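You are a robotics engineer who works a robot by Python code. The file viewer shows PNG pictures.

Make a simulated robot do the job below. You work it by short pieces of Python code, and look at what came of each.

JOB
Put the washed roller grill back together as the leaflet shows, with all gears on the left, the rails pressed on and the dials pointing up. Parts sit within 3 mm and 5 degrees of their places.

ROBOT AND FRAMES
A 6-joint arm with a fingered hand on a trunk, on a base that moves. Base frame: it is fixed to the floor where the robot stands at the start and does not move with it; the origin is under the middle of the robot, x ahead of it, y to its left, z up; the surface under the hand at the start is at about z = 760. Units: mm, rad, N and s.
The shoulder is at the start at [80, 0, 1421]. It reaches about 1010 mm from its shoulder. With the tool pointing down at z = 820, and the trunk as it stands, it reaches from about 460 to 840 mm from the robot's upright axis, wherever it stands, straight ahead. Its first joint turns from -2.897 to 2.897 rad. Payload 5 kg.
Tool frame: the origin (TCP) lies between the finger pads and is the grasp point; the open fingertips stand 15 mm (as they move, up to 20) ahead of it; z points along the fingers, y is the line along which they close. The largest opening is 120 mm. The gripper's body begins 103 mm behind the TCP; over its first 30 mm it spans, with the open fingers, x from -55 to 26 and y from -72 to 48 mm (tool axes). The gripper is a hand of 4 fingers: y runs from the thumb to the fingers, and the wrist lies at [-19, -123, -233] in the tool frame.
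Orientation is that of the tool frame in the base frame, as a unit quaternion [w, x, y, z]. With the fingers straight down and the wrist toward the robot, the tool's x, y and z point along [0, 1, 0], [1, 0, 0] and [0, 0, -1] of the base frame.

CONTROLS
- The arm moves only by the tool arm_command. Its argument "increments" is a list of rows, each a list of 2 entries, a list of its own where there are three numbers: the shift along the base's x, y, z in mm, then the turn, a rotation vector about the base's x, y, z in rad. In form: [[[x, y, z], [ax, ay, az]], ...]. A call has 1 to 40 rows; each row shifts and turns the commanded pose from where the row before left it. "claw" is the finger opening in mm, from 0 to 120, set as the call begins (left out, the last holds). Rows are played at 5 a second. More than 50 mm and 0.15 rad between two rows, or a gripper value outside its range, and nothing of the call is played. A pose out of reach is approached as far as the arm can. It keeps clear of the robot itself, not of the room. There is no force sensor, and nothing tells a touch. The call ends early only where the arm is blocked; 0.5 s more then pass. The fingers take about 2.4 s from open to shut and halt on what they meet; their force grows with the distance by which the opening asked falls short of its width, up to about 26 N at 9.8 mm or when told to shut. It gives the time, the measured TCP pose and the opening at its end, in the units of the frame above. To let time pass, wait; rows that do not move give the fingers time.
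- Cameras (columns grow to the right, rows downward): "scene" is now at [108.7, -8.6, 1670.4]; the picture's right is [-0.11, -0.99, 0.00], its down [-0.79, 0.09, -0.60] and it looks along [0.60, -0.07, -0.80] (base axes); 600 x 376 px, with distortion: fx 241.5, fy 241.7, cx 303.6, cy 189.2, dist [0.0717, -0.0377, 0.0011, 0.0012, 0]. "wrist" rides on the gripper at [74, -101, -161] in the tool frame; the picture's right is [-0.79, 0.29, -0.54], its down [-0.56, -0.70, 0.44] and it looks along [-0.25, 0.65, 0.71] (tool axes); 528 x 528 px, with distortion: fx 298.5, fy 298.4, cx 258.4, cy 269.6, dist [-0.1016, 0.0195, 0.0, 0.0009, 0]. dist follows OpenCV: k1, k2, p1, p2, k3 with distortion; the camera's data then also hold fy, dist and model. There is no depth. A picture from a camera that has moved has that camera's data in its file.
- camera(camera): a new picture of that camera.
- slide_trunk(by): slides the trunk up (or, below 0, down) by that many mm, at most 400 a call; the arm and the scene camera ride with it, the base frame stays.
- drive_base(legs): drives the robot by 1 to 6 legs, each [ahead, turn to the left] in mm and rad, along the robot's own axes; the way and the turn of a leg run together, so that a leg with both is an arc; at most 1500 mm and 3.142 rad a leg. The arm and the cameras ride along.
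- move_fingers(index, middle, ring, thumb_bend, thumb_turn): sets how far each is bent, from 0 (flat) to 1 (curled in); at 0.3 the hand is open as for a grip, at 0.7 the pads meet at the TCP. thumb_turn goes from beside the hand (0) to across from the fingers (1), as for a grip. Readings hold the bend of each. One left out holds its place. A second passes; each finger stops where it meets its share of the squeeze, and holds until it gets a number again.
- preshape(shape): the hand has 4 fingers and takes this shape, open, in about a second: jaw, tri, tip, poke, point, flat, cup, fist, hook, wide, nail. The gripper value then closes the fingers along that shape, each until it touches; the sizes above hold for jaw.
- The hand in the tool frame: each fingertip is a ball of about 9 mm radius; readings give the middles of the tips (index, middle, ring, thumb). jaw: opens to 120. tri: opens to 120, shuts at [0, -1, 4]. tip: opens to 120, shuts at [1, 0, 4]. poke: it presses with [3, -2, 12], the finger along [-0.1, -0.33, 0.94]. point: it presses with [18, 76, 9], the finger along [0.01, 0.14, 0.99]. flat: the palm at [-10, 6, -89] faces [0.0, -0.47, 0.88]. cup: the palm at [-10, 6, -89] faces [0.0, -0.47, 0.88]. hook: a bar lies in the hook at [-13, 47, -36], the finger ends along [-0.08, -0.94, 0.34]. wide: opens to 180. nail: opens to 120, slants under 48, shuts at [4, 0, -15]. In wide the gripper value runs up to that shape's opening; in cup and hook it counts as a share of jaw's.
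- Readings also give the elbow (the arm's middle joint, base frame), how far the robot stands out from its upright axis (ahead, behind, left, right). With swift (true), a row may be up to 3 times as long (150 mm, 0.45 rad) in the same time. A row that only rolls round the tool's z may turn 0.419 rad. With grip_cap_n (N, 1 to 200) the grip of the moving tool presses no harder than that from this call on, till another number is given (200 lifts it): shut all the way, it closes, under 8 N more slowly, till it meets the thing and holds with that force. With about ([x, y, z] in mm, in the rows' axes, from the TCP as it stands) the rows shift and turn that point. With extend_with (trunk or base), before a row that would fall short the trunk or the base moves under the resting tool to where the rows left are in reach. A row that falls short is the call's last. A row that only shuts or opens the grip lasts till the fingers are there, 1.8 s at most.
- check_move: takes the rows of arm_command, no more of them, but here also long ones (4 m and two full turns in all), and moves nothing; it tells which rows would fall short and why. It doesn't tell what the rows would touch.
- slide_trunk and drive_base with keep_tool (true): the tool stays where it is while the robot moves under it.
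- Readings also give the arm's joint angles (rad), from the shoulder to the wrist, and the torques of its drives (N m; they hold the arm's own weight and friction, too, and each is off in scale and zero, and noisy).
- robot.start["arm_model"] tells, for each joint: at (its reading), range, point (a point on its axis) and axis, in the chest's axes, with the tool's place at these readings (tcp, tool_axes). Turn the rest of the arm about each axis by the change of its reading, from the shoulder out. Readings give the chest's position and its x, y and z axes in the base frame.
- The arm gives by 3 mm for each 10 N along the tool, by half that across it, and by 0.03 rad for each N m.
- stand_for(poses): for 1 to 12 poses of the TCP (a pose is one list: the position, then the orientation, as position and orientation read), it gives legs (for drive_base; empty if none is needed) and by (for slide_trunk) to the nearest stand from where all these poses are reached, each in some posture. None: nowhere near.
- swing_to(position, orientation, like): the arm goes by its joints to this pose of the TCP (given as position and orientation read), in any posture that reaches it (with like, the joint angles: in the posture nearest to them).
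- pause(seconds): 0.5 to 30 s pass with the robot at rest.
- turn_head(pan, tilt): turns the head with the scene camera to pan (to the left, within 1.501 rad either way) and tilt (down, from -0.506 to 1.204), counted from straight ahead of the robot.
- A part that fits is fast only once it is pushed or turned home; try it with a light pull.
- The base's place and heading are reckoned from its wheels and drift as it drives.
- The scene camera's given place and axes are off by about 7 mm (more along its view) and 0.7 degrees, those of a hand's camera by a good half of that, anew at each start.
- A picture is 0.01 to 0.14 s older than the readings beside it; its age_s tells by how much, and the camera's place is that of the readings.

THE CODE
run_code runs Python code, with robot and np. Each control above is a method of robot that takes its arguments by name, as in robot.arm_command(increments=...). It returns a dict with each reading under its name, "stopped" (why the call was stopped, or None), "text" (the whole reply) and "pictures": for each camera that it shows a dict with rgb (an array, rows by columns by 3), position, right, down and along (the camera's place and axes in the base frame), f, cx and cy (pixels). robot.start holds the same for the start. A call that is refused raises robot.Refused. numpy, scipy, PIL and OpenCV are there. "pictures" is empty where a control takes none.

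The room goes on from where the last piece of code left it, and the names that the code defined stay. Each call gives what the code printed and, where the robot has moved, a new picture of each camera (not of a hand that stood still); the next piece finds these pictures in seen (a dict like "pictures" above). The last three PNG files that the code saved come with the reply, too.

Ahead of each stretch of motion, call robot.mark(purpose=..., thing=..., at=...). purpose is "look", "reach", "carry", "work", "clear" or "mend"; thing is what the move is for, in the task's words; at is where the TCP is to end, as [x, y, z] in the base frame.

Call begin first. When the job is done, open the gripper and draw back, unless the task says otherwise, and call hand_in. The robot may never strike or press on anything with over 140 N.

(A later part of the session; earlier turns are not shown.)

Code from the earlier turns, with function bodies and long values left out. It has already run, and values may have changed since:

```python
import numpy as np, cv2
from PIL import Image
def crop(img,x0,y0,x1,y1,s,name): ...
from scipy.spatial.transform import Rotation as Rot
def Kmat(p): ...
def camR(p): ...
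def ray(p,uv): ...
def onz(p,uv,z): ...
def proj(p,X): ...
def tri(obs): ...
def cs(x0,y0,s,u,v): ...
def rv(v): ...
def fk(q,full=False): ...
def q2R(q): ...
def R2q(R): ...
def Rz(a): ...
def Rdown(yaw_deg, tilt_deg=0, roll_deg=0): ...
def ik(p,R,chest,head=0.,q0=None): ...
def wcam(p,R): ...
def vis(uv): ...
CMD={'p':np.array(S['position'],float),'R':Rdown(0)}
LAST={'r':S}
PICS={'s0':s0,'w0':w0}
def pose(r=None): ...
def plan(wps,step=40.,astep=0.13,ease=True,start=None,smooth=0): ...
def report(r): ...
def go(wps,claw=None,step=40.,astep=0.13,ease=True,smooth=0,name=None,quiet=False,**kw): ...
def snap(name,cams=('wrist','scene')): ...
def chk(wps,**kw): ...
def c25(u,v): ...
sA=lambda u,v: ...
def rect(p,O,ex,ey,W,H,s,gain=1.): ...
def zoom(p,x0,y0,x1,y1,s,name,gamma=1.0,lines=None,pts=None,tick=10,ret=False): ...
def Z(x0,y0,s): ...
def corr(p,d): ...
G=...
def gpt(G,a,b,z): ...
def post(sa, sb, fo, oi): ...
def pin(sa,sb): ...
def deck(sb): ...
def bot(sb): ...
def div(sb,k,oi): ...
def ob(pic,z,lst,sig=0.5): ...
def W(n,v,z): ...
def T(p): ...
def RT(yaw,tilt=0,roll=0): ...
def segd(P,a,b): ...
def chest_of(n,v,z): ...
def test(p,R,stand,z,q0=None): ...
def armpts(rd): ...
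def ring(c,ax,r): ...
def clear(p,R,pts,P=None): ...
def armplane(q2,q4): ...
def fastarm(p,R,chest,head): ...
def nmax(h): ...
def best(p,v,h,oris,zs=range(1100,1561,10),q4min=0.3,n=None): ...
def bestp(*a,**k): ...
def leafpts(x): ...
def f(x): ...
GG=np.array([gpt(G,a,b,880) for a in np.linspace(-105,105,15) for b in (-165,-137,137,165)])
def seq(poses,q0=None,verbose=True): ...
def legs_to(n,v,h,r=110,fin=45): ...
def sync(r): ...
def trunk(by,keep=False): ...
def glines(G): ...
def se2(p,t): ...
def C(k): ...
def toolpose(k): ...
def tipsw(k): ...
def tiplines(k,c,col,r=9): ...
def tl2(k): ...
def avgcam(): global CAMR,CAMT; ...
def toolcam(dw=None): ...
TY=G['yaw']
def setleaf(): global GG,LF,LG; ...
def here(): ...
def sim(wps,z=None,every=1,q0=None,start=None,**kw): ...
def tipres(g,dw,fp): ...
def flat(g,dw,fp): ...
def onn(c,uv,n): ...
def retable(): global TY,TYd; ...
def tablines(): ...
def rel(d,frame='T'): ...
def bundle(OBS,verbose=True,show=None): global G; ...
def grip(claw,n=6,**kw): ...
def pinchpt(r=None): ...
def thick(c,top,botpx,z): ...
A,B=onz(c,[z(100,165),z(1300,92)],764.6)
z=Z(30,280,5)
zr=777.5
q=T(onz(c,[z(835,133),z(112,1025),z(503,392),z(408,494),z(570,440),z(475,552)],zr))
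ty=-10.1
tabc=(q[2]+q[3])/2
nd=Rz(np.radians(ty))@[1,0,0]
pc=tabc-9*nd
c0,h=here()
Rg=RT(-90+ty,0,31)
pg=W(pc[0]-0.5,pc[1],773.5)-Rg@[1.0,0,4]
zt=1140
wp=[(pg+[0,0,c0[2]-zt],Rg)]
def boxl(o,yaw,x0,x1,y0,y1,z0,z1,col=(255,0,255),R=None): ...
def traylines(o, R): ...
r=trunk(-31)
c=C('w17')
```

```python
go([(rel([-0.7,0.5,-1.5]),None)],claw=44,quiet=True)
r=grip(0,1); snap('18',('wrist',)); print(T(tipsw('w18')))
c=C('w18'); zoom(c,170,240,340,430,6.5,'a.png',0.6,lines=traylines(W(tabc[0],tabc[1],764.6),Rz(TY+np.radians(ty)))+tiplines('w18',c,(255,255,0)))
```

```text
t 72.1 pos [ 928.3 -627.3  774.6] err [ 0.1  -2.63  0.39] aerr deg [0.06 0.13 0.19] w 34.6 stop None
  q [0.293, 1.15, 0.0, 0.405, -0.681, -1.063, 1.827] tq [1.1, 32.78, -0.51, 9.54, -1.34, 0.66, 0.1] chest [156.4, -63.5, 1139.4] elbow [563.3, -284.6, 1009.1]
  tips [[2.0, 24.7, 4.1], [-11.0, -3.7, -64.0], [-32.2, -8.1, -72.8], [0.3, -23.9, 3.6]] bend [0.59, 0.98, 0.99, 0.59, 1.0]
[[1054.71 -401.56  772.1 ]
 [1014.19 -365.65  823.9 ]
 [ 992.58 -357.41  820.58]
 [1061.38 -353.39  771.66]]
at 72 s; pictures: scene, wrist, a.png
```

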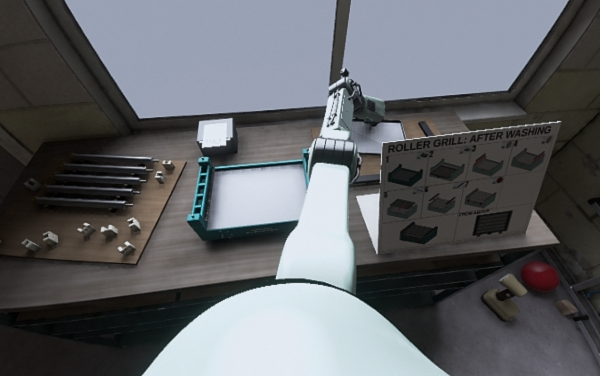

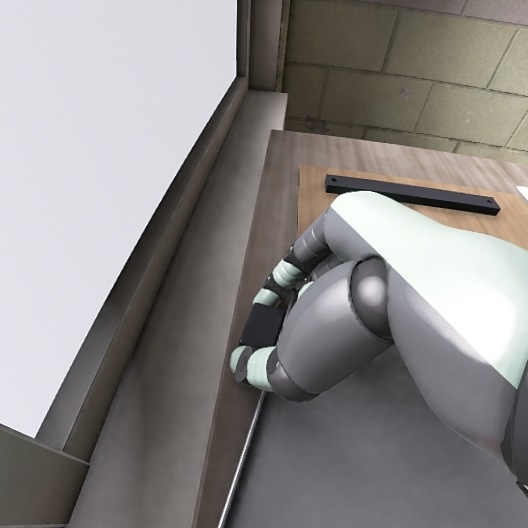

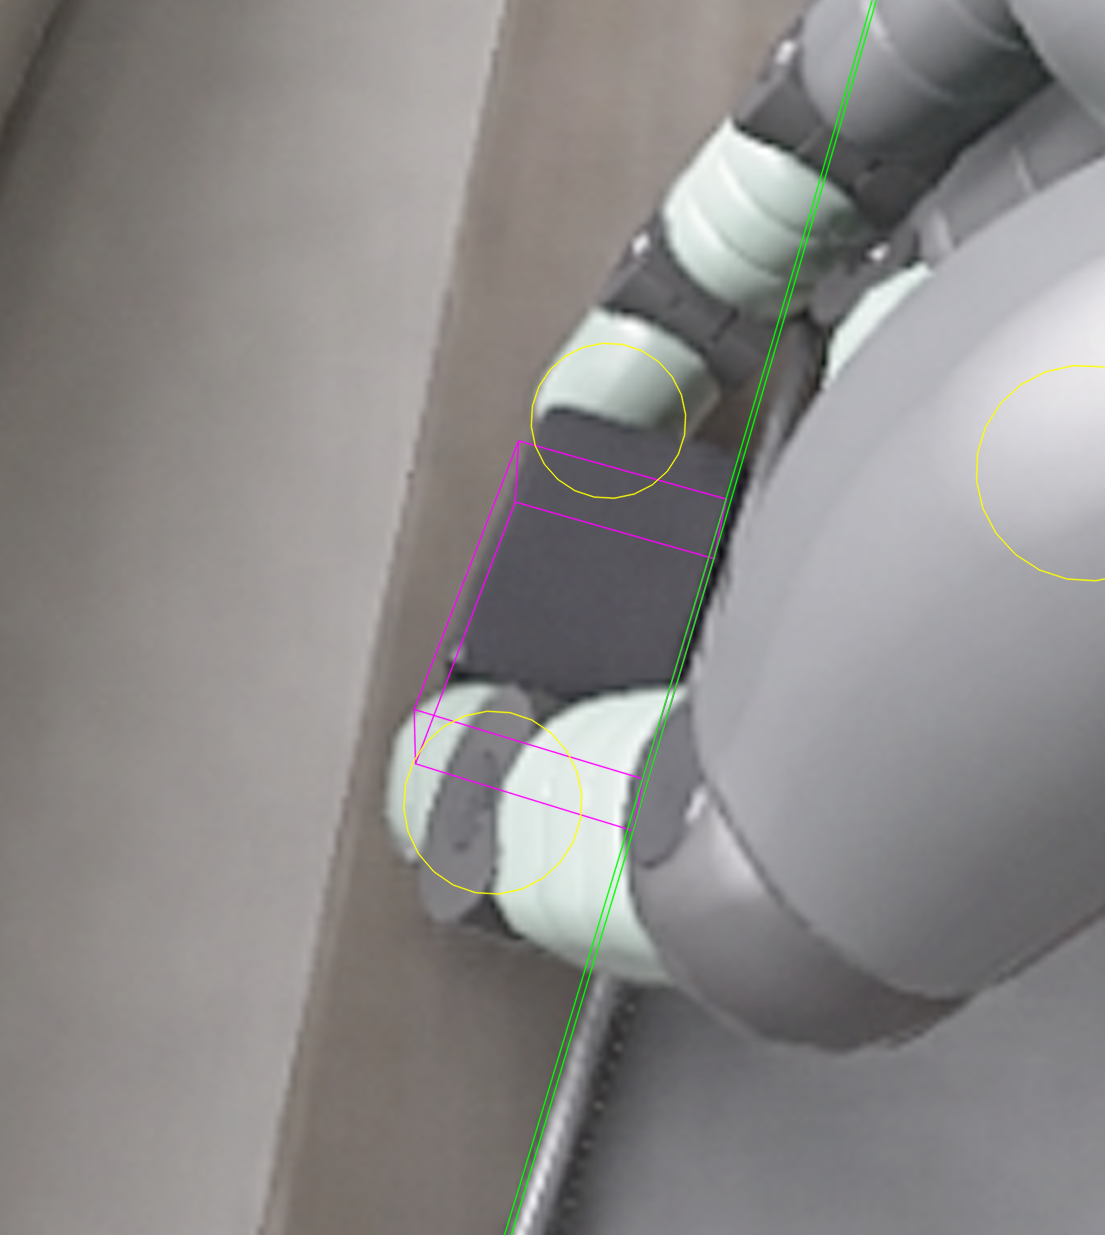

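```python
def gbox(a0,a1,b0,b1,z0,z1,col=(255,0,255)): return boxl([G['gx'],G['gy'],0],G['yaw'],a0,a1,b0,b1,z0,z1,col)
Bi=G['Bi']
CH=gbox(-86,86,Bi-8,Bi,838,844)+gbox(98,104.4,-Bi,Bi,G['zd'],G['zd']+12,(255,255,0))
zoom(C('w1'),10,115,160,190,10,'a.png',0.6,lines=CH)
zoom(C('w0'),195,425,265,505,12,'b.png',0.6,lines=CH)
zoom(C('s17'),180,145,320,250,9,'c.png',0.6,lines=CH+glines(G))
```

```text
at 72 s; pictures: a.png, b.png, c.png
```

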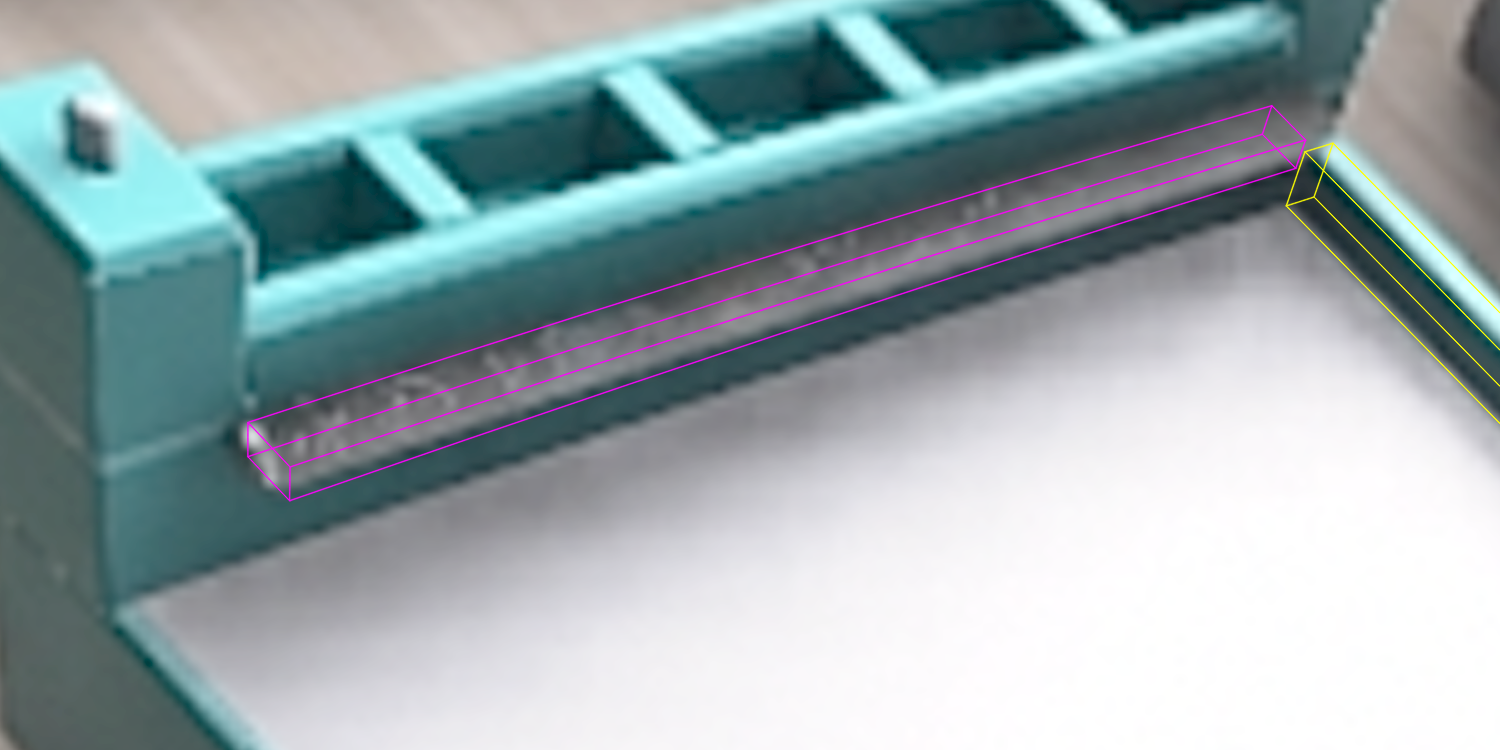

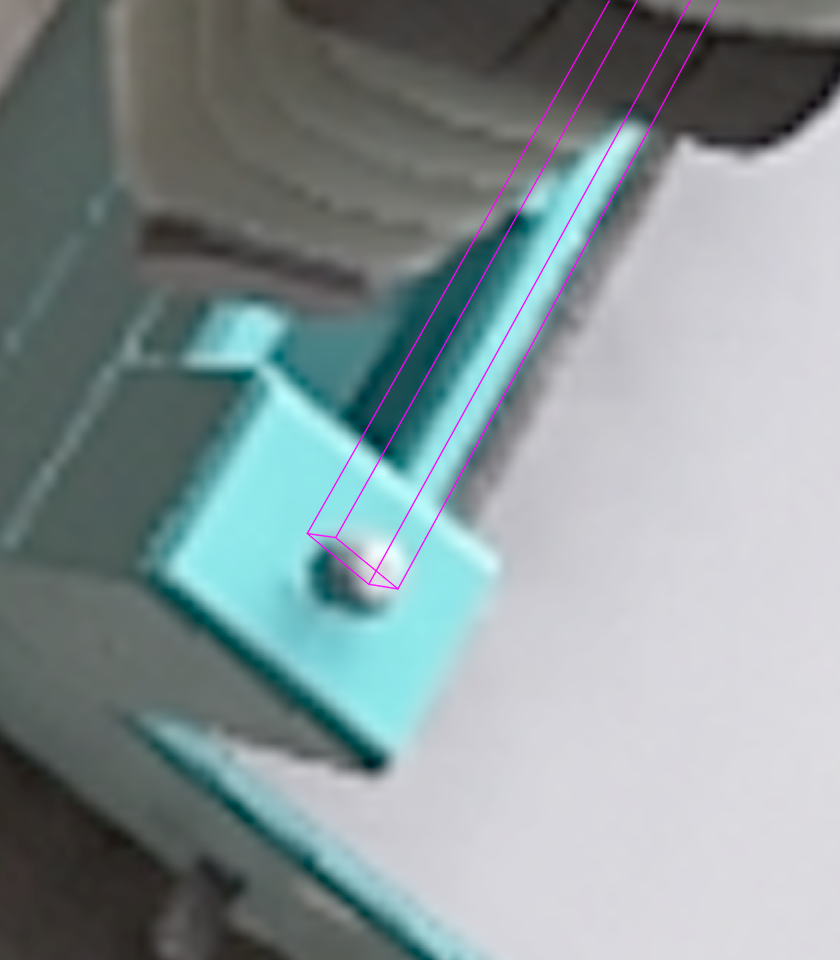

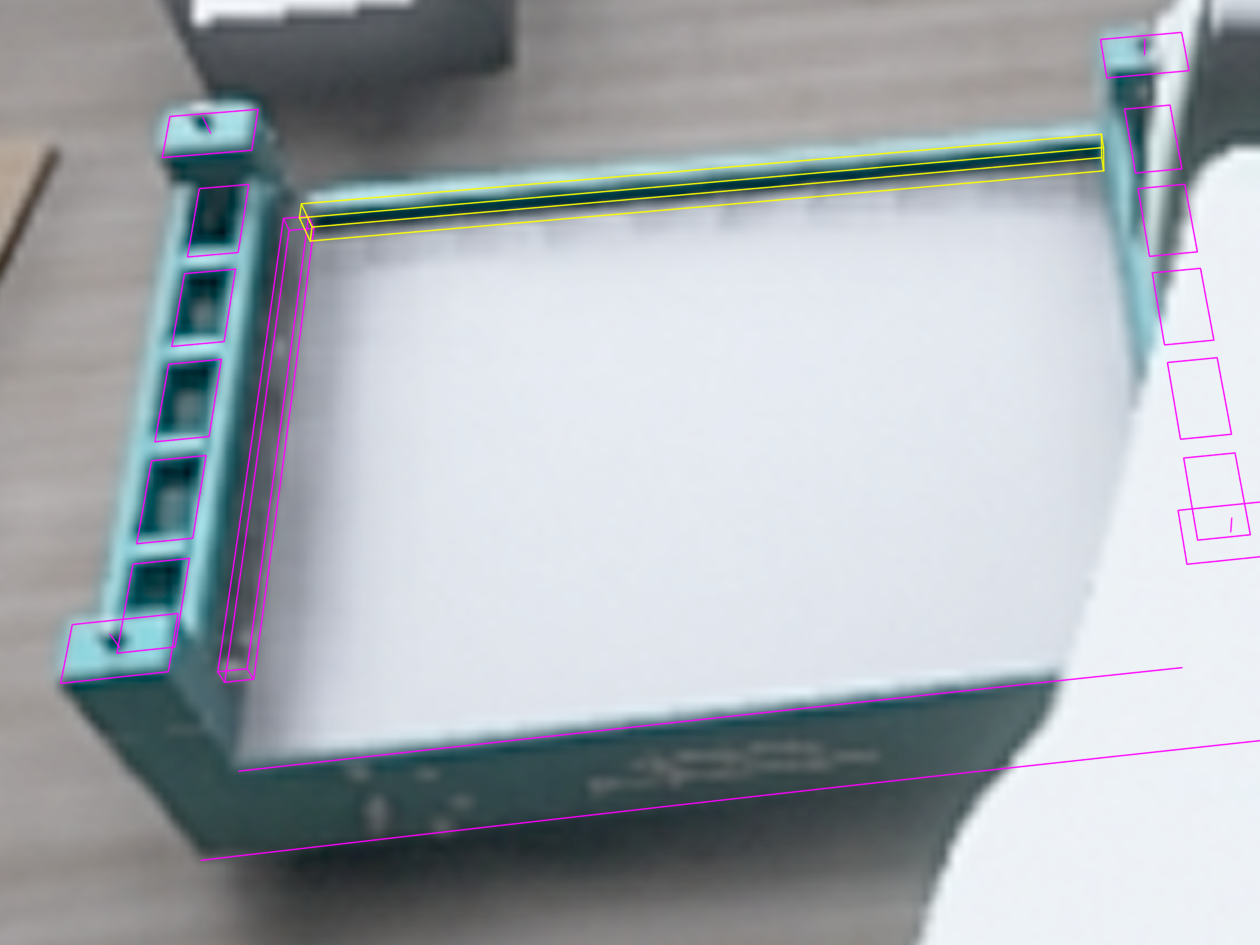

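```python
def longrows(wps):
    p,R=CMD['p'],CMD['R']; rows=[]
    for q,Q in wps:
        rows.append([(np.array(q)-p).tolist(),Rot.from_matrix(Q@R.T).as_rotvec().tolist()]); p,R=np.array(q),Q
    return rows
zc=LAST['r']['chest position'][2]
for zt,roll in ((1550,16),(1550,30),(1480,16)):
    o=zc-zt
    w=[(W(850,-300,1100+o),RT(-90,0,16)),(W(720,0,1130+o),RT(-20,0,16)),(W(600,50,1100+o),RT(50,0,roll)),(W(570,44,1030+o),RT(90,0,roll)),(W(480,44,990+o),RT(90,0,roll)),(W(420,44,920+o),RT(90,0,roll)),(W(394,44,830+o),RT(90,0,roll))]
    print(zt,roll,robot.check_move(increments=longrows(w))['text'][:700])
    _=seq([(p-[0,0,o],R,(167,-24,0.3),zt) for p,R in w],np.array([0.3,0.8,0,0.8,-0.6,-1,1.4]))
```

```text
1550 16 would fall short: row 4, 5, 6, 7 (row 4: joint 5 at its end (1 is at the shoulder); short by 60.0 mm and 0.559 rad; the last pose is in reach with the trunk moved by 50.0 mm; with extend_with the robot looks for a place from which the rows are in reach)
fingertips at the last pose, as now bent (base frame): [[397.0, -32.0, 417.0], [419.0, -68.0, 479.0], [441.0, -78.0, 482.0], [386.0, -80.0, 418.0]]
[ 850. -300. 1100.] 1550 [ 0.29  0.47  1.55 -0.54 -1.56  1.25] e 0.0 leaf 177 grill 283 elbow [ 458.  -86. 1205.]
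[ 720.   -0. 1130.] 1550 [ 0.04  0.04  2.28  0.02 -1.63  0.42] e 0.0 leaf 244 grill 287 elbow [ 302.  -26. 1145.]
[ 600.   50. 1100.] 1550 [ 0.22  0.03  2.19  0.76 -1.98 -0.59] e 0.0 leaf 257 grill 269 elbow [ 297.  -35. 1144.]
[ 570.   44. 1030.] 1550 [ 0.11  0.03  1.88  0.74 -2.01 -1.24] e 51.8 leaf 220 grill 212 elbow [ 299.  -29. 1145.]
[480.  44. 990.] 1550 [ 0.14 -0.19  2.02  0.69 -2.01 -1.33] e 34.3 leaf 223 grill 188 elbow [ 210.  -19. 1143.]
[420.  44. 920.] 1550 [ 0.22 -0.29  1.95  0.63 -1.99 -1.53] e 0.0 leaf 202 grill 166 elbow [ 169.   -7. 1149.]
[394.  44. 830.] 1550 [ 0.24 -0.32  1.7   0.58 -1.77 -1.71] e 0.0 leaf 186 grill 129 elbow [ 160.   -3. 1151.]
1550 30 would fall short: row 3, 4, 5, 6, 7 (row 3: joint 5 at its end (1 is at the shoulder); short by 8.0 mm and 0.07 rad; another posture of the arm reaches the last pose; with extend_with the robot looks for a place from which the rows are in reach)
fingertips at the last pose, as now bent (base frame): [[396.0, -32.0, 418.0], [432.0, -71.0, 471.0], [454.0, -81.0, 467.0], [385.0, -80.0, 418.0]]
[ 850. -300. 1100.] 1550 [ 0.29  0.47  1.55 -0.54 -1.56  1.25] e 0.0 leaf 177 grill 283 elbow [ 458.  -86. 1205.]
[ 720.   -0. 1130.] 1550 [ 0.04  0.04  2.28  0.02 -1.63  0.42] e 0.0 leaf 244 grill 287 elbow [ 302.  -26. 1145.]
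[ 600.   50. 1100.] 1550 [ 0.28  0.08  2.01  0.92 -2.01 -0.5 ] e 11.2 leaf 226 grill 254 elbow [ 317.  -43. 1148.]
[ 570.   44. 1030.] 1550 [ 0.08  0.13  1.64  0.77 -2.01 -1.13] e 85.2 leaf 200 grill 201 elbow [ 339.  -31. 1152.]
[480.  44. 990.] 1550 [ 0.08 -0.11  1.83  0.72 -2.01 -1.19] e 70.1 leaf 198 grill 173 elbow [ 242.  -23. 1141.]
[420.  44. 920.] 1550 [ 0.14 -0.2   1.76  0.65 -2.01 -1.36] e 29.0 leaf 179 grill 143 elbow [ 205.  -18. 1143.]
[394.  44. 830.] 1550 [ 0.2  -0.18  1.5   0.57 -1.9  -1.56] e 0.0 leaf 152 grill 89 elbow [ 213.  -17. 1143.]
1480 16 would fall short: row 3, 4, 5, 6, 7 (row 3: joint 5 at its end (1 is at the shoulder); short by 37.0 mm and 0.349 rad; the last pose is in reach with the trunk moved by 150.0 mm; with extend_with the robot looks for a place from which the rows are in reach)
fingertips at the last pose, as now bent (base frame): [[397.0, -32.0, 487.0], [419.0, -68.0, 549.0], [441.0, -78.0, 552.0], [386.0, -80.0, 488.0]]
[ 850. -300. 1100.] 1480 [ 0.29  0.54  1.65 -0.55 -1.71  1.16] e 0.0 leaf 162 grill 231 elbow [ 481.  -93. 1152.]
[ 720.   -0. 1130.] 1480 [ 0.04  0.18  2.38  0.03 -1.86  0.42] e 0.0 leaf 244 grill 258 elbow [ 357.  -28. 1086.]
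[ 600.   50. 1100.] 1480 [ 0.22  0.07  2.3   0.83 -2.01 -0.46] e 31.6 leaf 252 grill 253 elbow [ 313.  -38. 1077.]
[ 570.   44. 1030.] 1480 [ 0.1   0.02  2.04  0.81 -2.01 -1.11] e 91.5 leaf 214 grill 212 elbow [ 294.  -28. 1074.]
[480.  44. 990.] 1480 [ 0.09 -0.22  2.21  0.74 -2.01 -1.19] e 73.1 leaf 234 grill 188 elbow [ 195.  -19. 1074.]
[420.  44. 920.] 1480 [ 0.15 -0.34  2.15  0.67 -2.01 -1.37] e 33.1 leaf 222 grill 167 elbow [ 149.   -9. 1083.]
[394.  44. 830.] 1480 [ 0.24 -0.35  1.93  0.61 -1.94 -1.59] e 0.0 leaf 186 grill 129 elbow [ 146.    1. 1084.]
at 72 s; pictures: scene, wrist
```

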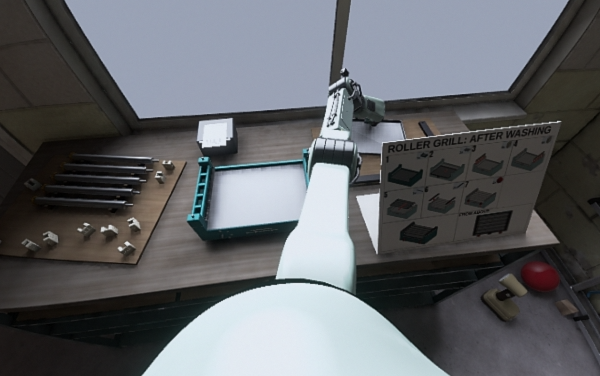

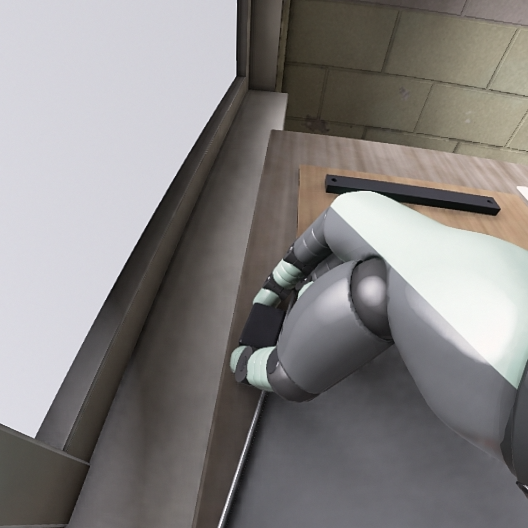

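```python
zt=1555;o=zc-zt
for r1,r2,r3 in ((-12,-5,8),(-12,-12,-12),(-20,-10,0)):
    w=[(W(850,-300,1130+o),RT(-90,0,16)),(W(700,-20,1130+o),RT(-20,0,5)),(W(590,50,1100+o),RT(50,0,r1)),(W(540,44,1040+o),RT(90,0,r1)),(W(590,44,1030+o),RT(90,0,r1)),(W(480,44,990+o),RT(90,0,r1)),(W(420,44,920+o),RT(90,0,r2)),(W(394,44,830+o),RT(90,0,r3)),(W(590,44,830+o),RT(90,0,r3))]
    print(r1,r2,r3,robot.check_move(increments=longrows(w))['text'].split('\n')[0][:500])
    _=seq([(p-[0,0,o],R,(167,-24,0.3),zt) for p,R in w[2:]],np.array([0.3,0.1,0,2,0.6,-1.6,-0.5]))
```

```text
-12 -5 8 would fall short: row 6, 7, 8, 9 (row 6: the arm would meet the robot's body; short by 45.0 mm and 0.0 rad; another posture of the arm reaches the last pose; with extend_with the robot looks for a place from which the rows are in reach)
[ 590.   50. 1100.] 1555 [ 0.01 -0.21  2.46  0.37 -1.66 -0.8 ] e 0.0 leaf 296 grill 289 elbow [ 199.  -23. 1149.]
[ 540.   44. 1040.] 1555 [ 0.21 -0.22  2.27  0.72 -1.9  -1.55] e 0.0 leaf 262 grill 234 elbow [ 198.  -13. 1149.]
[ 590.   44. 1030.] 1555 [ 0.18 -0.1   2.13  0.71 -1.87 -1.54] e 0.0 leaf 241 grill 220 elbow [ 243.  -23. 1146.]
[480.  44. 990.] 1555 [ 0.27 -0.41  2.26  0.69 -1.78 -1.73] e 0.0 leaf 267 grill 212 elbow [ 125.   10. 1166.]
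[420.  44. 920.] 1555 [ 0.32 -0.5   2.11  0.64 -1.72 -1.85] e 0.0 leaf 263 grill 193 elbow [  94.   26. 1179.]
[394.  44. 830.] 1555 [ 0.28 -0.39  1.76  0.59 -1.68 -1.82] e 0.0 leaf 209 grill 149 elbow [ 132.    8. 1164.]
[590.  44. 830.] 1555 [ 0.14  0.08  1.33  0.62 -1.63 -1.7 ] e 0.0 leaf 124 grill 67 elbow [ 316.  -33. 1152.]
-12 -12 -12 would fall short: row 6, 7, 8, 9 (row 6: the arm would meet the robot's body; short by 45.0 mm and 0.0 rad; another posture of the arm reaches the last pose; with extend_with the robot looks for a place from which the rows are in reach)
[ 590.   50. 1100.] 1555 [ 0.01 -0.21  2.46  0.37 -1.66 -0.8 ] e 0.0 leaf 296 grill 289 elbow [ 199.  -23. 1149.]
[ 540.   44. 1040.] 1555 [ 0.21 -0.22  2.27  0.72 -1.9  -1.55] e 0.0 leaf 262 grill 234 elbow [ 198.  -13. 1149.]
[ 590.   44. 1030.] 1555 [ 0.18 -0.1   2.13  0.71 -1.87 -1.54] e 0.0 leaf 241 grill 220 elbow [ 243.  -23. 1146.]
[480.  44. 990.] 1555 [ 0.27 -0.41  2.26  0.69 -1.78 -1.73] e 0.0 leaf 267 grill 212 elbow [ 125.   10. 1166.]
[420.  44. 920.] 1555 [ 0.37 -0.57  2.14  0.67 -1.63 -1.99] e 0.0 leaf 280 grill 201 elbow [  73.   43. 1191.]
[394.  44. 830.] 1555 [ 0.45 -0.57  1.87  0.67 -1.46 -2.21] e 0.0 leaf 265 grill 189 elbow [  78.   56. 1191.]
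[590.  44. 830.] 1555 [ 0.18 -0.13  1.56  0.68 -1.41 -1.92] e 0.0 leaf 146 grill 70 elbow [ 234.  -21. 1146.]
-20 -10 0 would fall short: row 4, 5, 6, 7, 8, 9 (row 4: the arm would meet the robot's body; short by 65.0 mm and 0.576 rad; another posture of the arm reaches the last pose; with extend_with the robot looks for a place from which the rows are in reach)
[ 590.   50. 1100.] 1555 [-0.08 -0.29  2.5   0.23 -1.52 -0.83] e 0.0 leaf 305 grill 286 elbow [ 169.  -30. 1154.]
[ 540.   44. 1040.] 1555 [ 0.24 -0.31  2.32  0.72 -1.78 -1.68] e 0.0 leaf 269 grill 236 elbow [ 164.   -4. 1155.]
[ 590.   44. 1030.] 1555 [ 0.2  -0.19  2.19  0.71 -1.75 -1.66] e 0.0 leaf 245 grill 219 elbow [ 210.  -16. 1148.]
[480.  44. 990.] 1555 [ 0.32 -0.5   2.29  0.72 -1.66 -1.88] e 0.0 leaf 280 grill 217 elbow [  95.   25. 1179.]
[420.  44. 920.] 1555 [ 0.36 -0.55  2.13  0.66 -1.66 -1.95] e 0.0 leaf 275 grill 199 elbow [  79.   38. 1187.]
[394.  44. 830.] 1555 [ 0.33 -0.47  1.82  0.61 -1.58 -1.96] e 0.0 leaf 233 grill 167 elbow [ 106.   23. 1174.]
[590.  44. 830.] 1555 [ 0.16 -0.01  1.44  0.64 -1.55 -1.77] e 0.0 leaf 129 grill 69 elbow [ 282.  -29. 1148.]
at 72 s; pictures: scene, wrist
```

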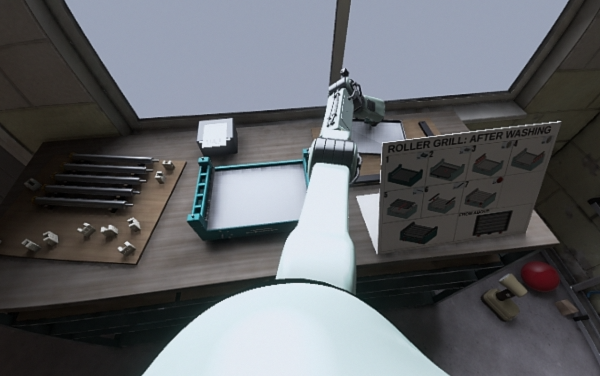

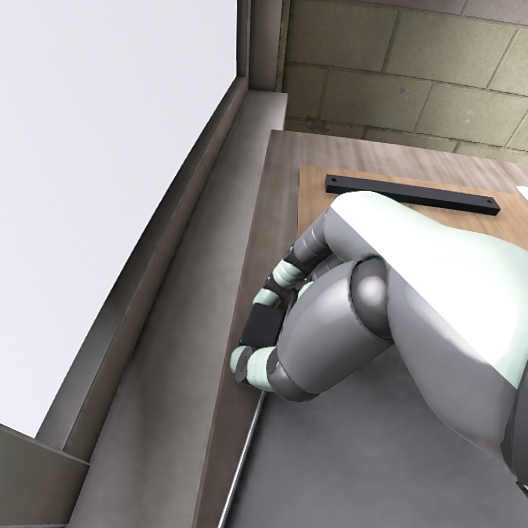

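```python
for nb in (60,20):
  for zt in (1400,1480,1555):
    for r1,r3 in ((-15,-15),(-25,-10),(-35,-15)):
        w=[(W(590,50,1120),RT(40,0,r1)),(W(540,44,1060),RT(90,0,r1)),(W(590,44,1030),RT(90,0,r1)),(W(480,44,990),RT(90,0,r1)),(W(420,44,920),RT(90,0,(r1+r3)/2)),(W(394,44,830),RT(90,0,r3)),(W(590,44,830),RT(90,0,r3))]
        qs=np.array(seq([(p,R,(nb,-24,0.3),zt) for p,R in w],np.array([0.3,0.1,0,2,0.6,-1.6,-0.5]),verbose=False))
        print(nb,zt,r1,r3,'q2min',qs[:,1].min().round(2),'q4',qs[:,3].min().round(2),qs[:,3].max().round(2),'q6',qs[:,5].round(2),'q7',qs[:,6].min().round(2))
```

```text
60 1400 -15 -15 q2min -0.39 q4 1.77 2.45 q6 [-2.01 -2.01 -2.01 -2.01 -1.95 -1.73 -1.68] q7 -1.76
60 1400 -25 -10 q2min -0.34 q4 1.72 2.5 q6 [-2.01 -2.01 -1.99 -1.96 -1.91 -1.8  -1.74] q7 -1.68
60 1400 -35 -15 q2min -0.39 q4 1.77 2.54 q6 [-1.94 -1.95 -1.84 -1.79 -1.79 -1.73 -1.68] q7 -1.76
60 1480 -15 -15 q2min -0.4 q4 1.56 2.38 q6 [-1.89 -2.01 -1.94 -1.91 -1.75 -1.54 -1.5 ] q7 -1.91
60 1480 -25 -10 q2min -0.35 q4 1.5 2.43 q6 [-1.78 -1.91 -1.81 -1.75 -1.71 -1.62 -1.56] q7 -1.83
60 1480 -35 -15 q2min -0.42 q4 1.56 2.45 q6 [-1.65 -1.74 -1.65 -1.58 -1.59 -1.54 -1.5 ] q7 -1.91
60 1555 -15 -15 q2min -0.36 q4 1.29 2.27 q6 [-1.64 -1.87 -1.78 -1.73 -1.58 -1.38 -1.32] q7 -2.05
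60 1555 -25 -10 q2min -0.36 q4 1.23 2.31 q6 [-1.52 -1.73 -1.64 -1.57 -1.54 -1.45 -1.37] q7 -1.96
60 1555 -35 -15 q2min -0.43 q4 1.29 2.32 q6 [-1.38 -1.56 -1.48 -1.41 -1.43 -1.38 -1.32] q7 -2.05
20 1400 -15 -15 q2min -0.29 q4 1.65 2.33 q6 [-2.01 -2.01 -2.01 -2.01 -1.94 -1.72 -1.65] q7 -1.71
20 1400 -25 -10 q2min -0.23 q4 1.59 2.38 q6 [-2.01 -2.01 -1.95 -1.94 -1.9  -1.8  -1.71] q7 -1.64
20 1400 -35 -15 q2min -0.29 q4 1.65 2.43 q6 [-1.89 -1.92 -1.81 -1.77 -1.78 -1.72 -1.65] q7 -1.71
20 1480 -15 -15 q2min -0.3 q4 1.43 2.26 q6 [-1.85 -2.01 -1.91 -1.89 -1.75 -1.54 -1.47] q7 -1.87
20 1480 -25 -10 q2min -0.25 q4 1.36 2.32 q6 [-1.75 -1.88 -1.78 -1.74 -1.71 -1.61 -1.52] q7 -1.79
20 1480 -35 -15 q2min -0.32 q4 1.43 2.34 q6 [-1.62 -1.72 -1.63 -1.57 -1.59 -1.54 -1.47] q7 -1.87
20 1555 -15 -15 q2min -0.27 q4 1.15 2.16 q6 [-1.62 -1.85 -1.75 -1.72 -1.57 -1.37 -1.28] q7 -2.0
20 1555 -25 -10 q2min -0.26 q4 1.08 2.21 q6 [-1.51 -1.71 -1.61 -1.57 -1.54 -1.44 -1.33] q7 -1.92
20 1555 -35 -15 q2min -0.33 q4 1.15 2.22 q6 [-1.37 -1.55 -1.46 -1.4  -1.42 -1.37 -1.28] q7 -2.0
at 72 s; pictures: none, as the robot has not moved
```

```python
robot.mark(purpose='carry',thing='drip tray',at=W(590,44,1030).tolist())
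PT=np.array([1.2,0.4,3.85])
P0=CMD['p']+CMD['R']@PT; ndW=Rz(TY+np.radians(ty))@[1,0,0]; L=206.; zE=764.6
def arcpose(th,roll,x0):
    R=RT(-90+ty,0,roll); P=P0+ndW*(L*np.cos(th)-x0); P[2]=zE+L*np.sin(th); return (P-R@PT,R)
th1=np.arcsin((P0[2]+90-zE)/L); x0=L*np.cos(th1); print(np.degrees(th1))
wp=[arcpose(np.radians(t),ro,x0) for t,ro in ((38,29),(48,26),(58,22),(68,19),(78,16))]
q=sim(wp,z=LAST['r']['chest position'][2]+90,start=(CMD['p']+[0,0,90],CMD['R']),step=14); print(T(wp[-1][0]))
```

```text
28.06946283803703
15 rows; max err 0.0 leaf 49 grill 70 elbow z 1013 qmin [ 0.29  0.92  0.53 -0.66 -1.8   1.26] qmax [ 0.31  1.1   1.3  -0.6  -1.13  1.77] end [ 0.31  0.92  1.3  -0.62 -1.8   1.26]
[ 918.44 -349.82  969.47]
at 72 s; pictures: none, as the robot has not moved
```

```python
r=trunk(90); snap('19',('wrist',))
assert r['width']>32
r=go(wp,step=14,name='20'); print(r['fingertips'])
Image.fromarray(np.hstack([zoom(PICS[k],215,275,305,395,6,'',0.6,ret=True) for k in('w18','w19','w20')])).save('a.png')
```

```text
t 73.7 pos [ 928.5 -627.5  864.3] err [ 0.3  -2.83 -0.31] aerr deg [-0.07  0.04  0.16] w 32.3 stop None
  q [0.293, 1.141, 0.0, 0.426, -0.677, -1.07, 1.82] tq [0.84, 35.39, -0.15, 10.98, -1.41, 0.79, 0.11] chest [156.3, -64.1, 1229.8] elbow [563.6, -281.4, 1095.8]
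t 77.1 pos [ 801.5 -569.   969.5] err [-1.   -1.64  0.03] aerr deg [0.3  0.19 0.31] w 32.3 stop None
  q [0.309, 0.925, 0.0, 1.297, -0.62, -1.803, 1.248] tq [0.8, 31.8, -0.34, 8.95, -1.24, 1.07, 0.12] chest [155.9, -64.0, 1229.8] elbow [528.9, -270.2, 1015.6]
[[2.1, 24.7, 3.9], [-11.6, -2.9, -69.0], [-34.4, -5.3, -78.1], [2.5, -23.6, 3.0]]
at 77 s; pictures: scene, wrist, a.png
```

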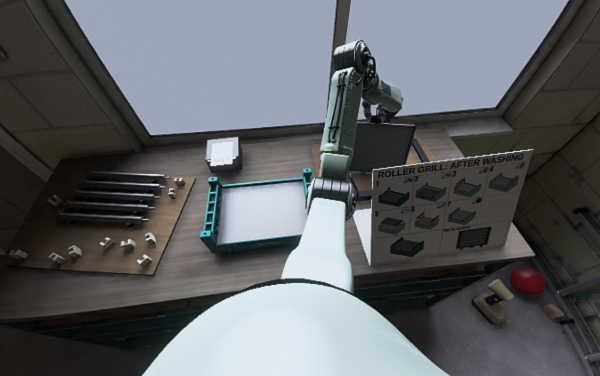

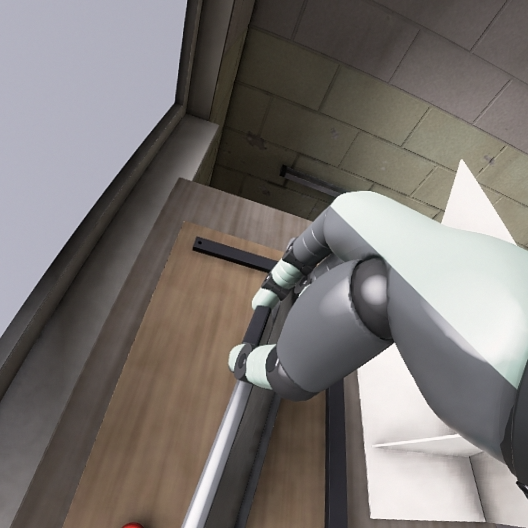

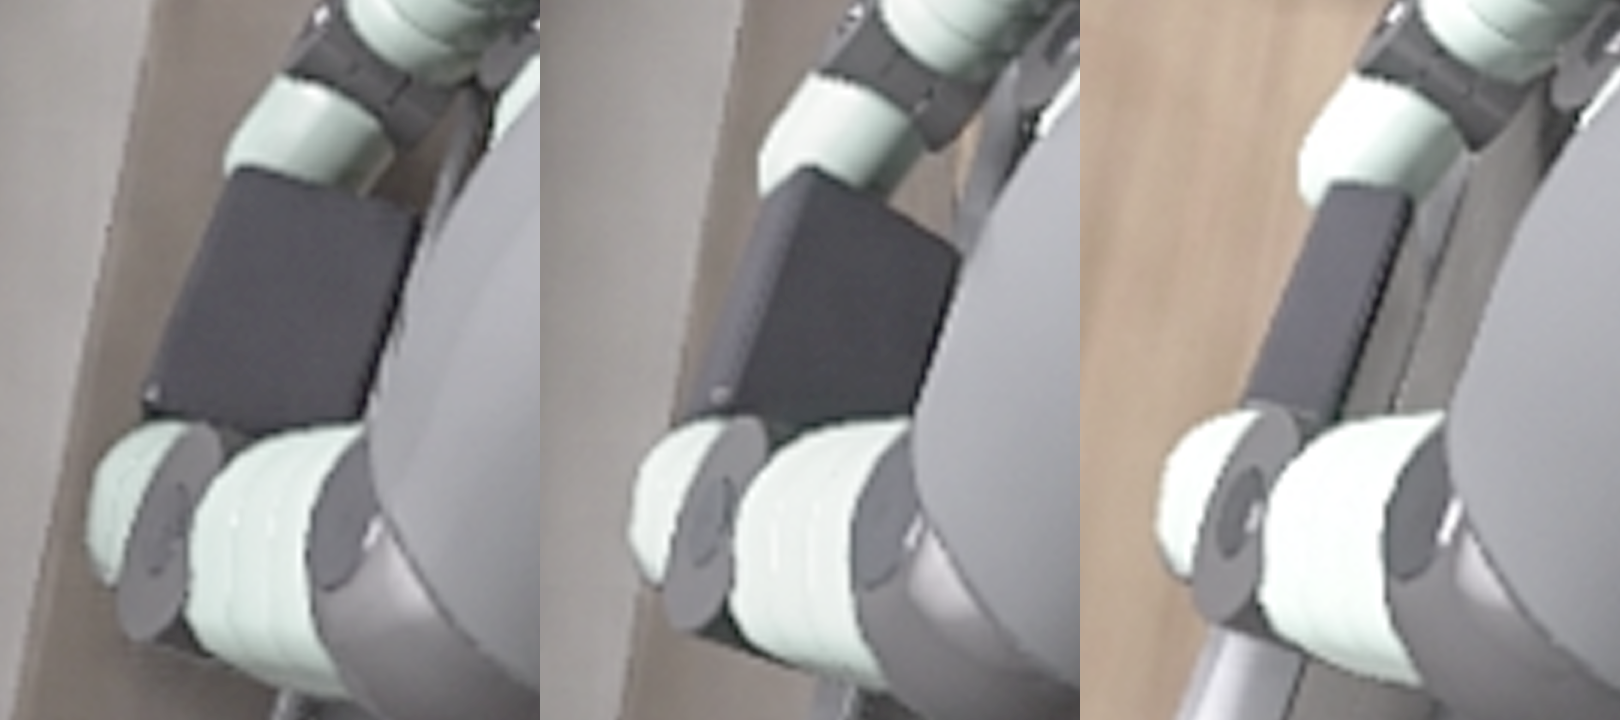

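```python
r=go([(rel([-12,2,22]),RT(-90+ty,0,12))],step=6,name='21'); print(r['fingertips'])
Image.fromarray(np.hstack([zoom(PICS[k],215,275,305,395,6,'',0.6,ret=True) for k in('w20','w21')])).save('a.png')
```

```text
t 78.6 pos [ 794.3 -564.6  993.3] err [ 2.92 -2.16  1.83] aerr deg [-0.06  0.15  0.  ] w 32.3 stop None
  q [0.305, 0.974, 0.0, 1.281, -0.651, -1.881, 1.187] tq [0.76, 31.91, -0.28, 8.39, -1.28, 0.96, 0.16] chest [156.0, -64.0, 1229.8] elbow [538.9, -273.0, 1032.8]
[[2.1, 24.7, 3.9], [-11.6, -2.9, -69.0], [-34.4, -5.3, -78.1], [2.5, -23.6, 3.0]]
at 79 s; pictures: scene, wrist, a.png
```

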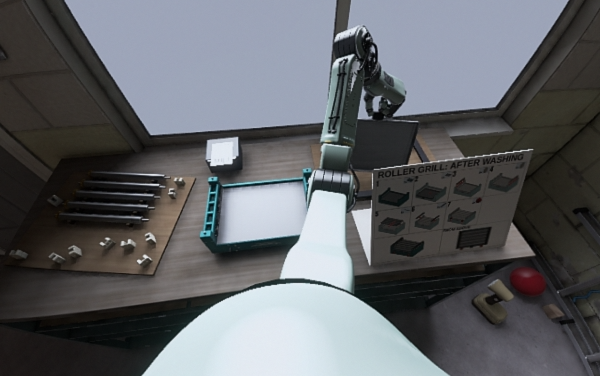

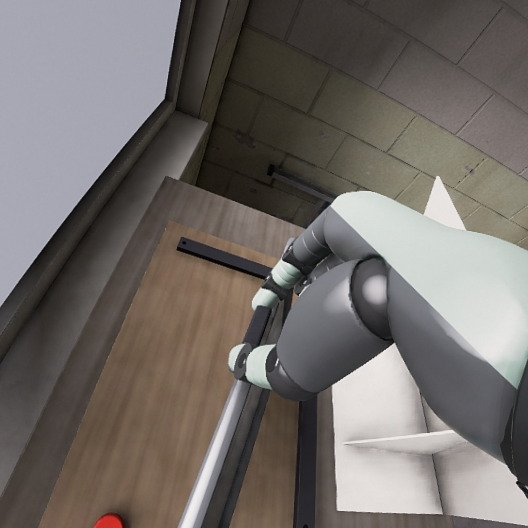

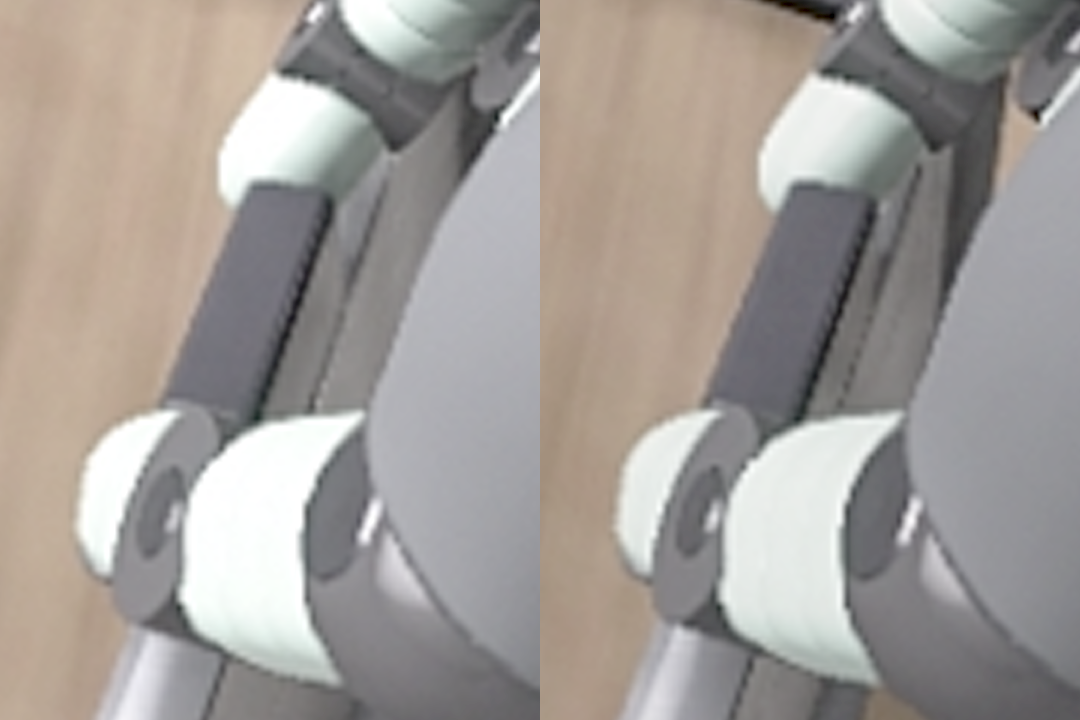

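```python
r=trunk(322); assert r['width']>31
r=robot.drive_base(legs=[[-165,0]]); sync(r); snap('22'); print(r['width'])
Image.fromarray(np.hstack([zoom(PICS[k],215,275,305,395,6,'',0.6,ret=True) for k in('w21','w22')])).save('a.png')
wp=[(W(690,-170,1270),RT(-55,0,0)),(W(610,0,1190),RT(10,0,-14)),(W(530,44,1110),RT(65,0,-22)),(W(510,44,1070),RT(90,0,-24))]
sim(wp,step=25,astep=0.1,smooth=3); rows,_=plan(wp,step=25,astep=0.1,smooth=3); print(robot.check_move(increments=rows[:40])['text'])
```

```text
t 83.0 pos [ 793.1 -564.  1312.5] err [ 1.72 -1.56  1.53] aerr deg [-0.06  0.15  0.  ] w 32.3 stop None
  q [0.305, 0.972, 0.0, 1.283, -0.651, -1.881, 1.187] tq [0.61, 31.89, -0.5, 8.61, -1.34, 0.96, 0.16] chest [155.3, -63.9, 1549.3] elbow [538.5, -273.1, 1351.2]
85.0 stop None pos [ 631.8 -524.2 1317.2] [ 742.37 -350.5  1317.2 ] base [0.2, -22.1, -0.249] chest [-5.8, -24.6, 1550.5] q [0.305, 0.974, 0.0, 1.283, -0.653, -1.883, 1.187]
32.3
36 rows; max err 0.0 leaf 294 grill 271 elbow z 1144 qmin [-0.09  0.02  1.35 -0.65 -1.96 -1.59] qmax [ 0.29  0.94  2.25  0.72 -1.65  1.13] end [ 0.16  0.02  2.1   0.72 -1.76 -1.59]
every row is in reach
fingertips at the last pose, as now bent (base frame): [[513.0, -60.0, 1064.0], [488.0, -83.0, 1136.0], [505.0, -89.0, 1153.0], [501.0, -106.0, 1065.0]]
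at 85 s; pictures: scene, wrist, a.png
```

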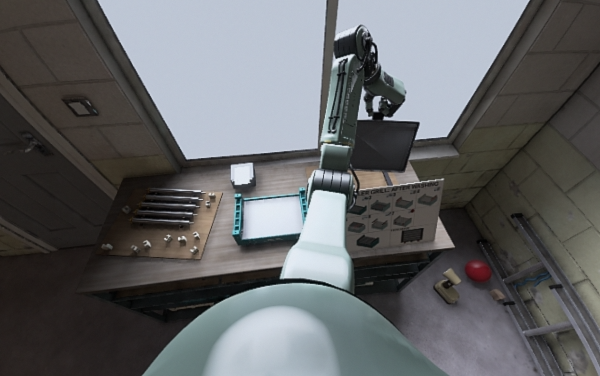

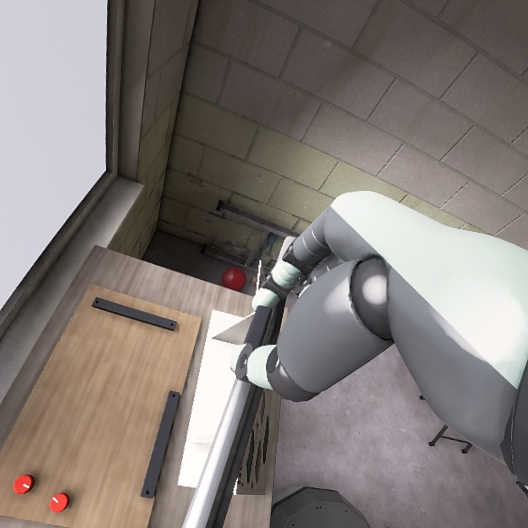

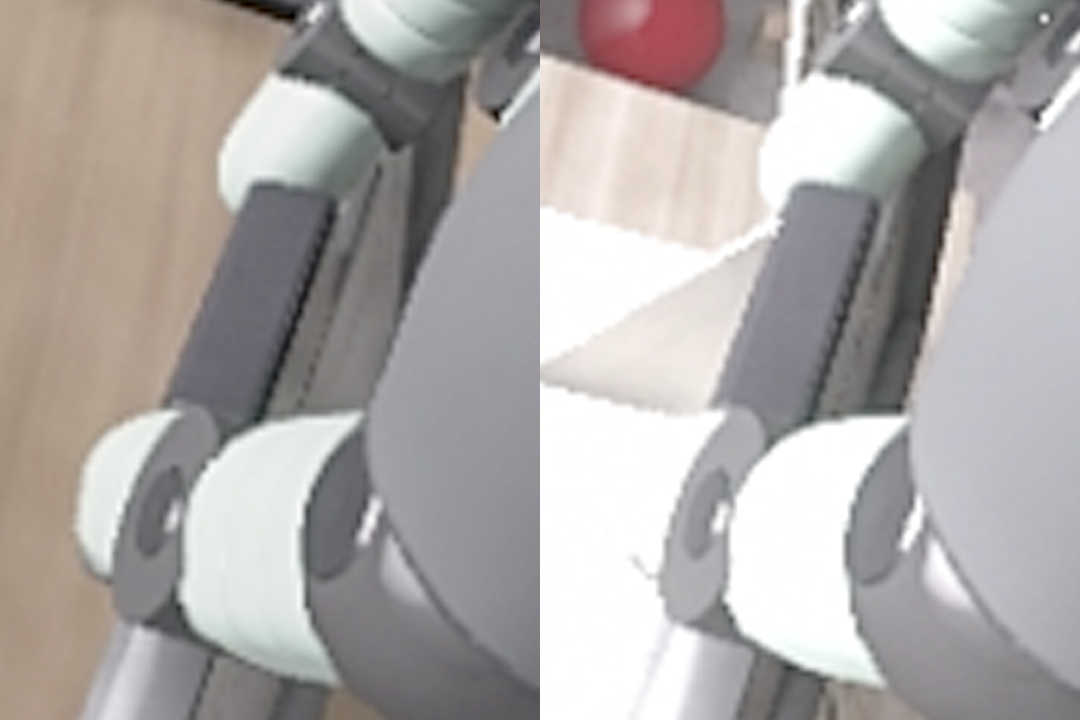

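```python
wp=[(W(690,-170,1300),RT(-55,0,-2)),(W(600,0,1220),RT(10,0,-14)),(W(505,44,1130),RT(65,0,-22)),(W(470,44,1075),RT(90,0,-24))]
sim(wp,step=25,astep=0.1,smooth=3); rows,_=plan(wp,step=25,astep=0.1,smooth=3); cm=robot.check_move(increments=rows[:40]); print(len(rows),cm['text'][:200])
if 'every row is in reach' in cm['text']:
    r=go(wp,step=25,astep=0.1,smooth=3,name='23'); print(r['fingertips'])
    Image.fromarray(PICS['w23']['rgb']).resize((1320,1320),Image.LANCZOS).save('a.png')
```

```text
36 rows; max err 3.6 leaf 323 grill 291 elbow z 1142 qmin [-0.09 -0.07  1.34 -0.65 -2.01 -1.59] qmax [ 0.29  0.95  2.35  0.73 -1.72  1.13] end [ 0.17 -0.07  2.22  0.73 -1.79 -1.59]
36 every row is in reach
fingertips at the last pose, as now bent (base frame): [[475.0, -50.0, 1069.0], [450.0, -73.0, 1141.0], [467.0, -79.0, 1158.0], [463.0, -97.0, 1070.0]]
t 92.5 pos [ 469.6  -74.3 1072.5] err [ 3.43  0.04 -2.5 ] aerr deg [-0.05  0.16 -0.17] w 31.7 stop None
  q [0.171, -0.07, 0.0, 2.213, 0.724, -1.784, -1.585] tq [0.37, 10.32, -0.24, 9.49, 1.38, 0.94, 0.17] chest [-3.8, -24.7, 1549.4] elbow [80.3, -47.1, 1140.8]
[[2.1, 24.7, 3.9], [-11.6, -2.9, -69.0], [-34.4, -5.3, -78.1], [1.6, -22.7, 3.1]]
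at 92 s; pictures: scene, wrist, a.png
```

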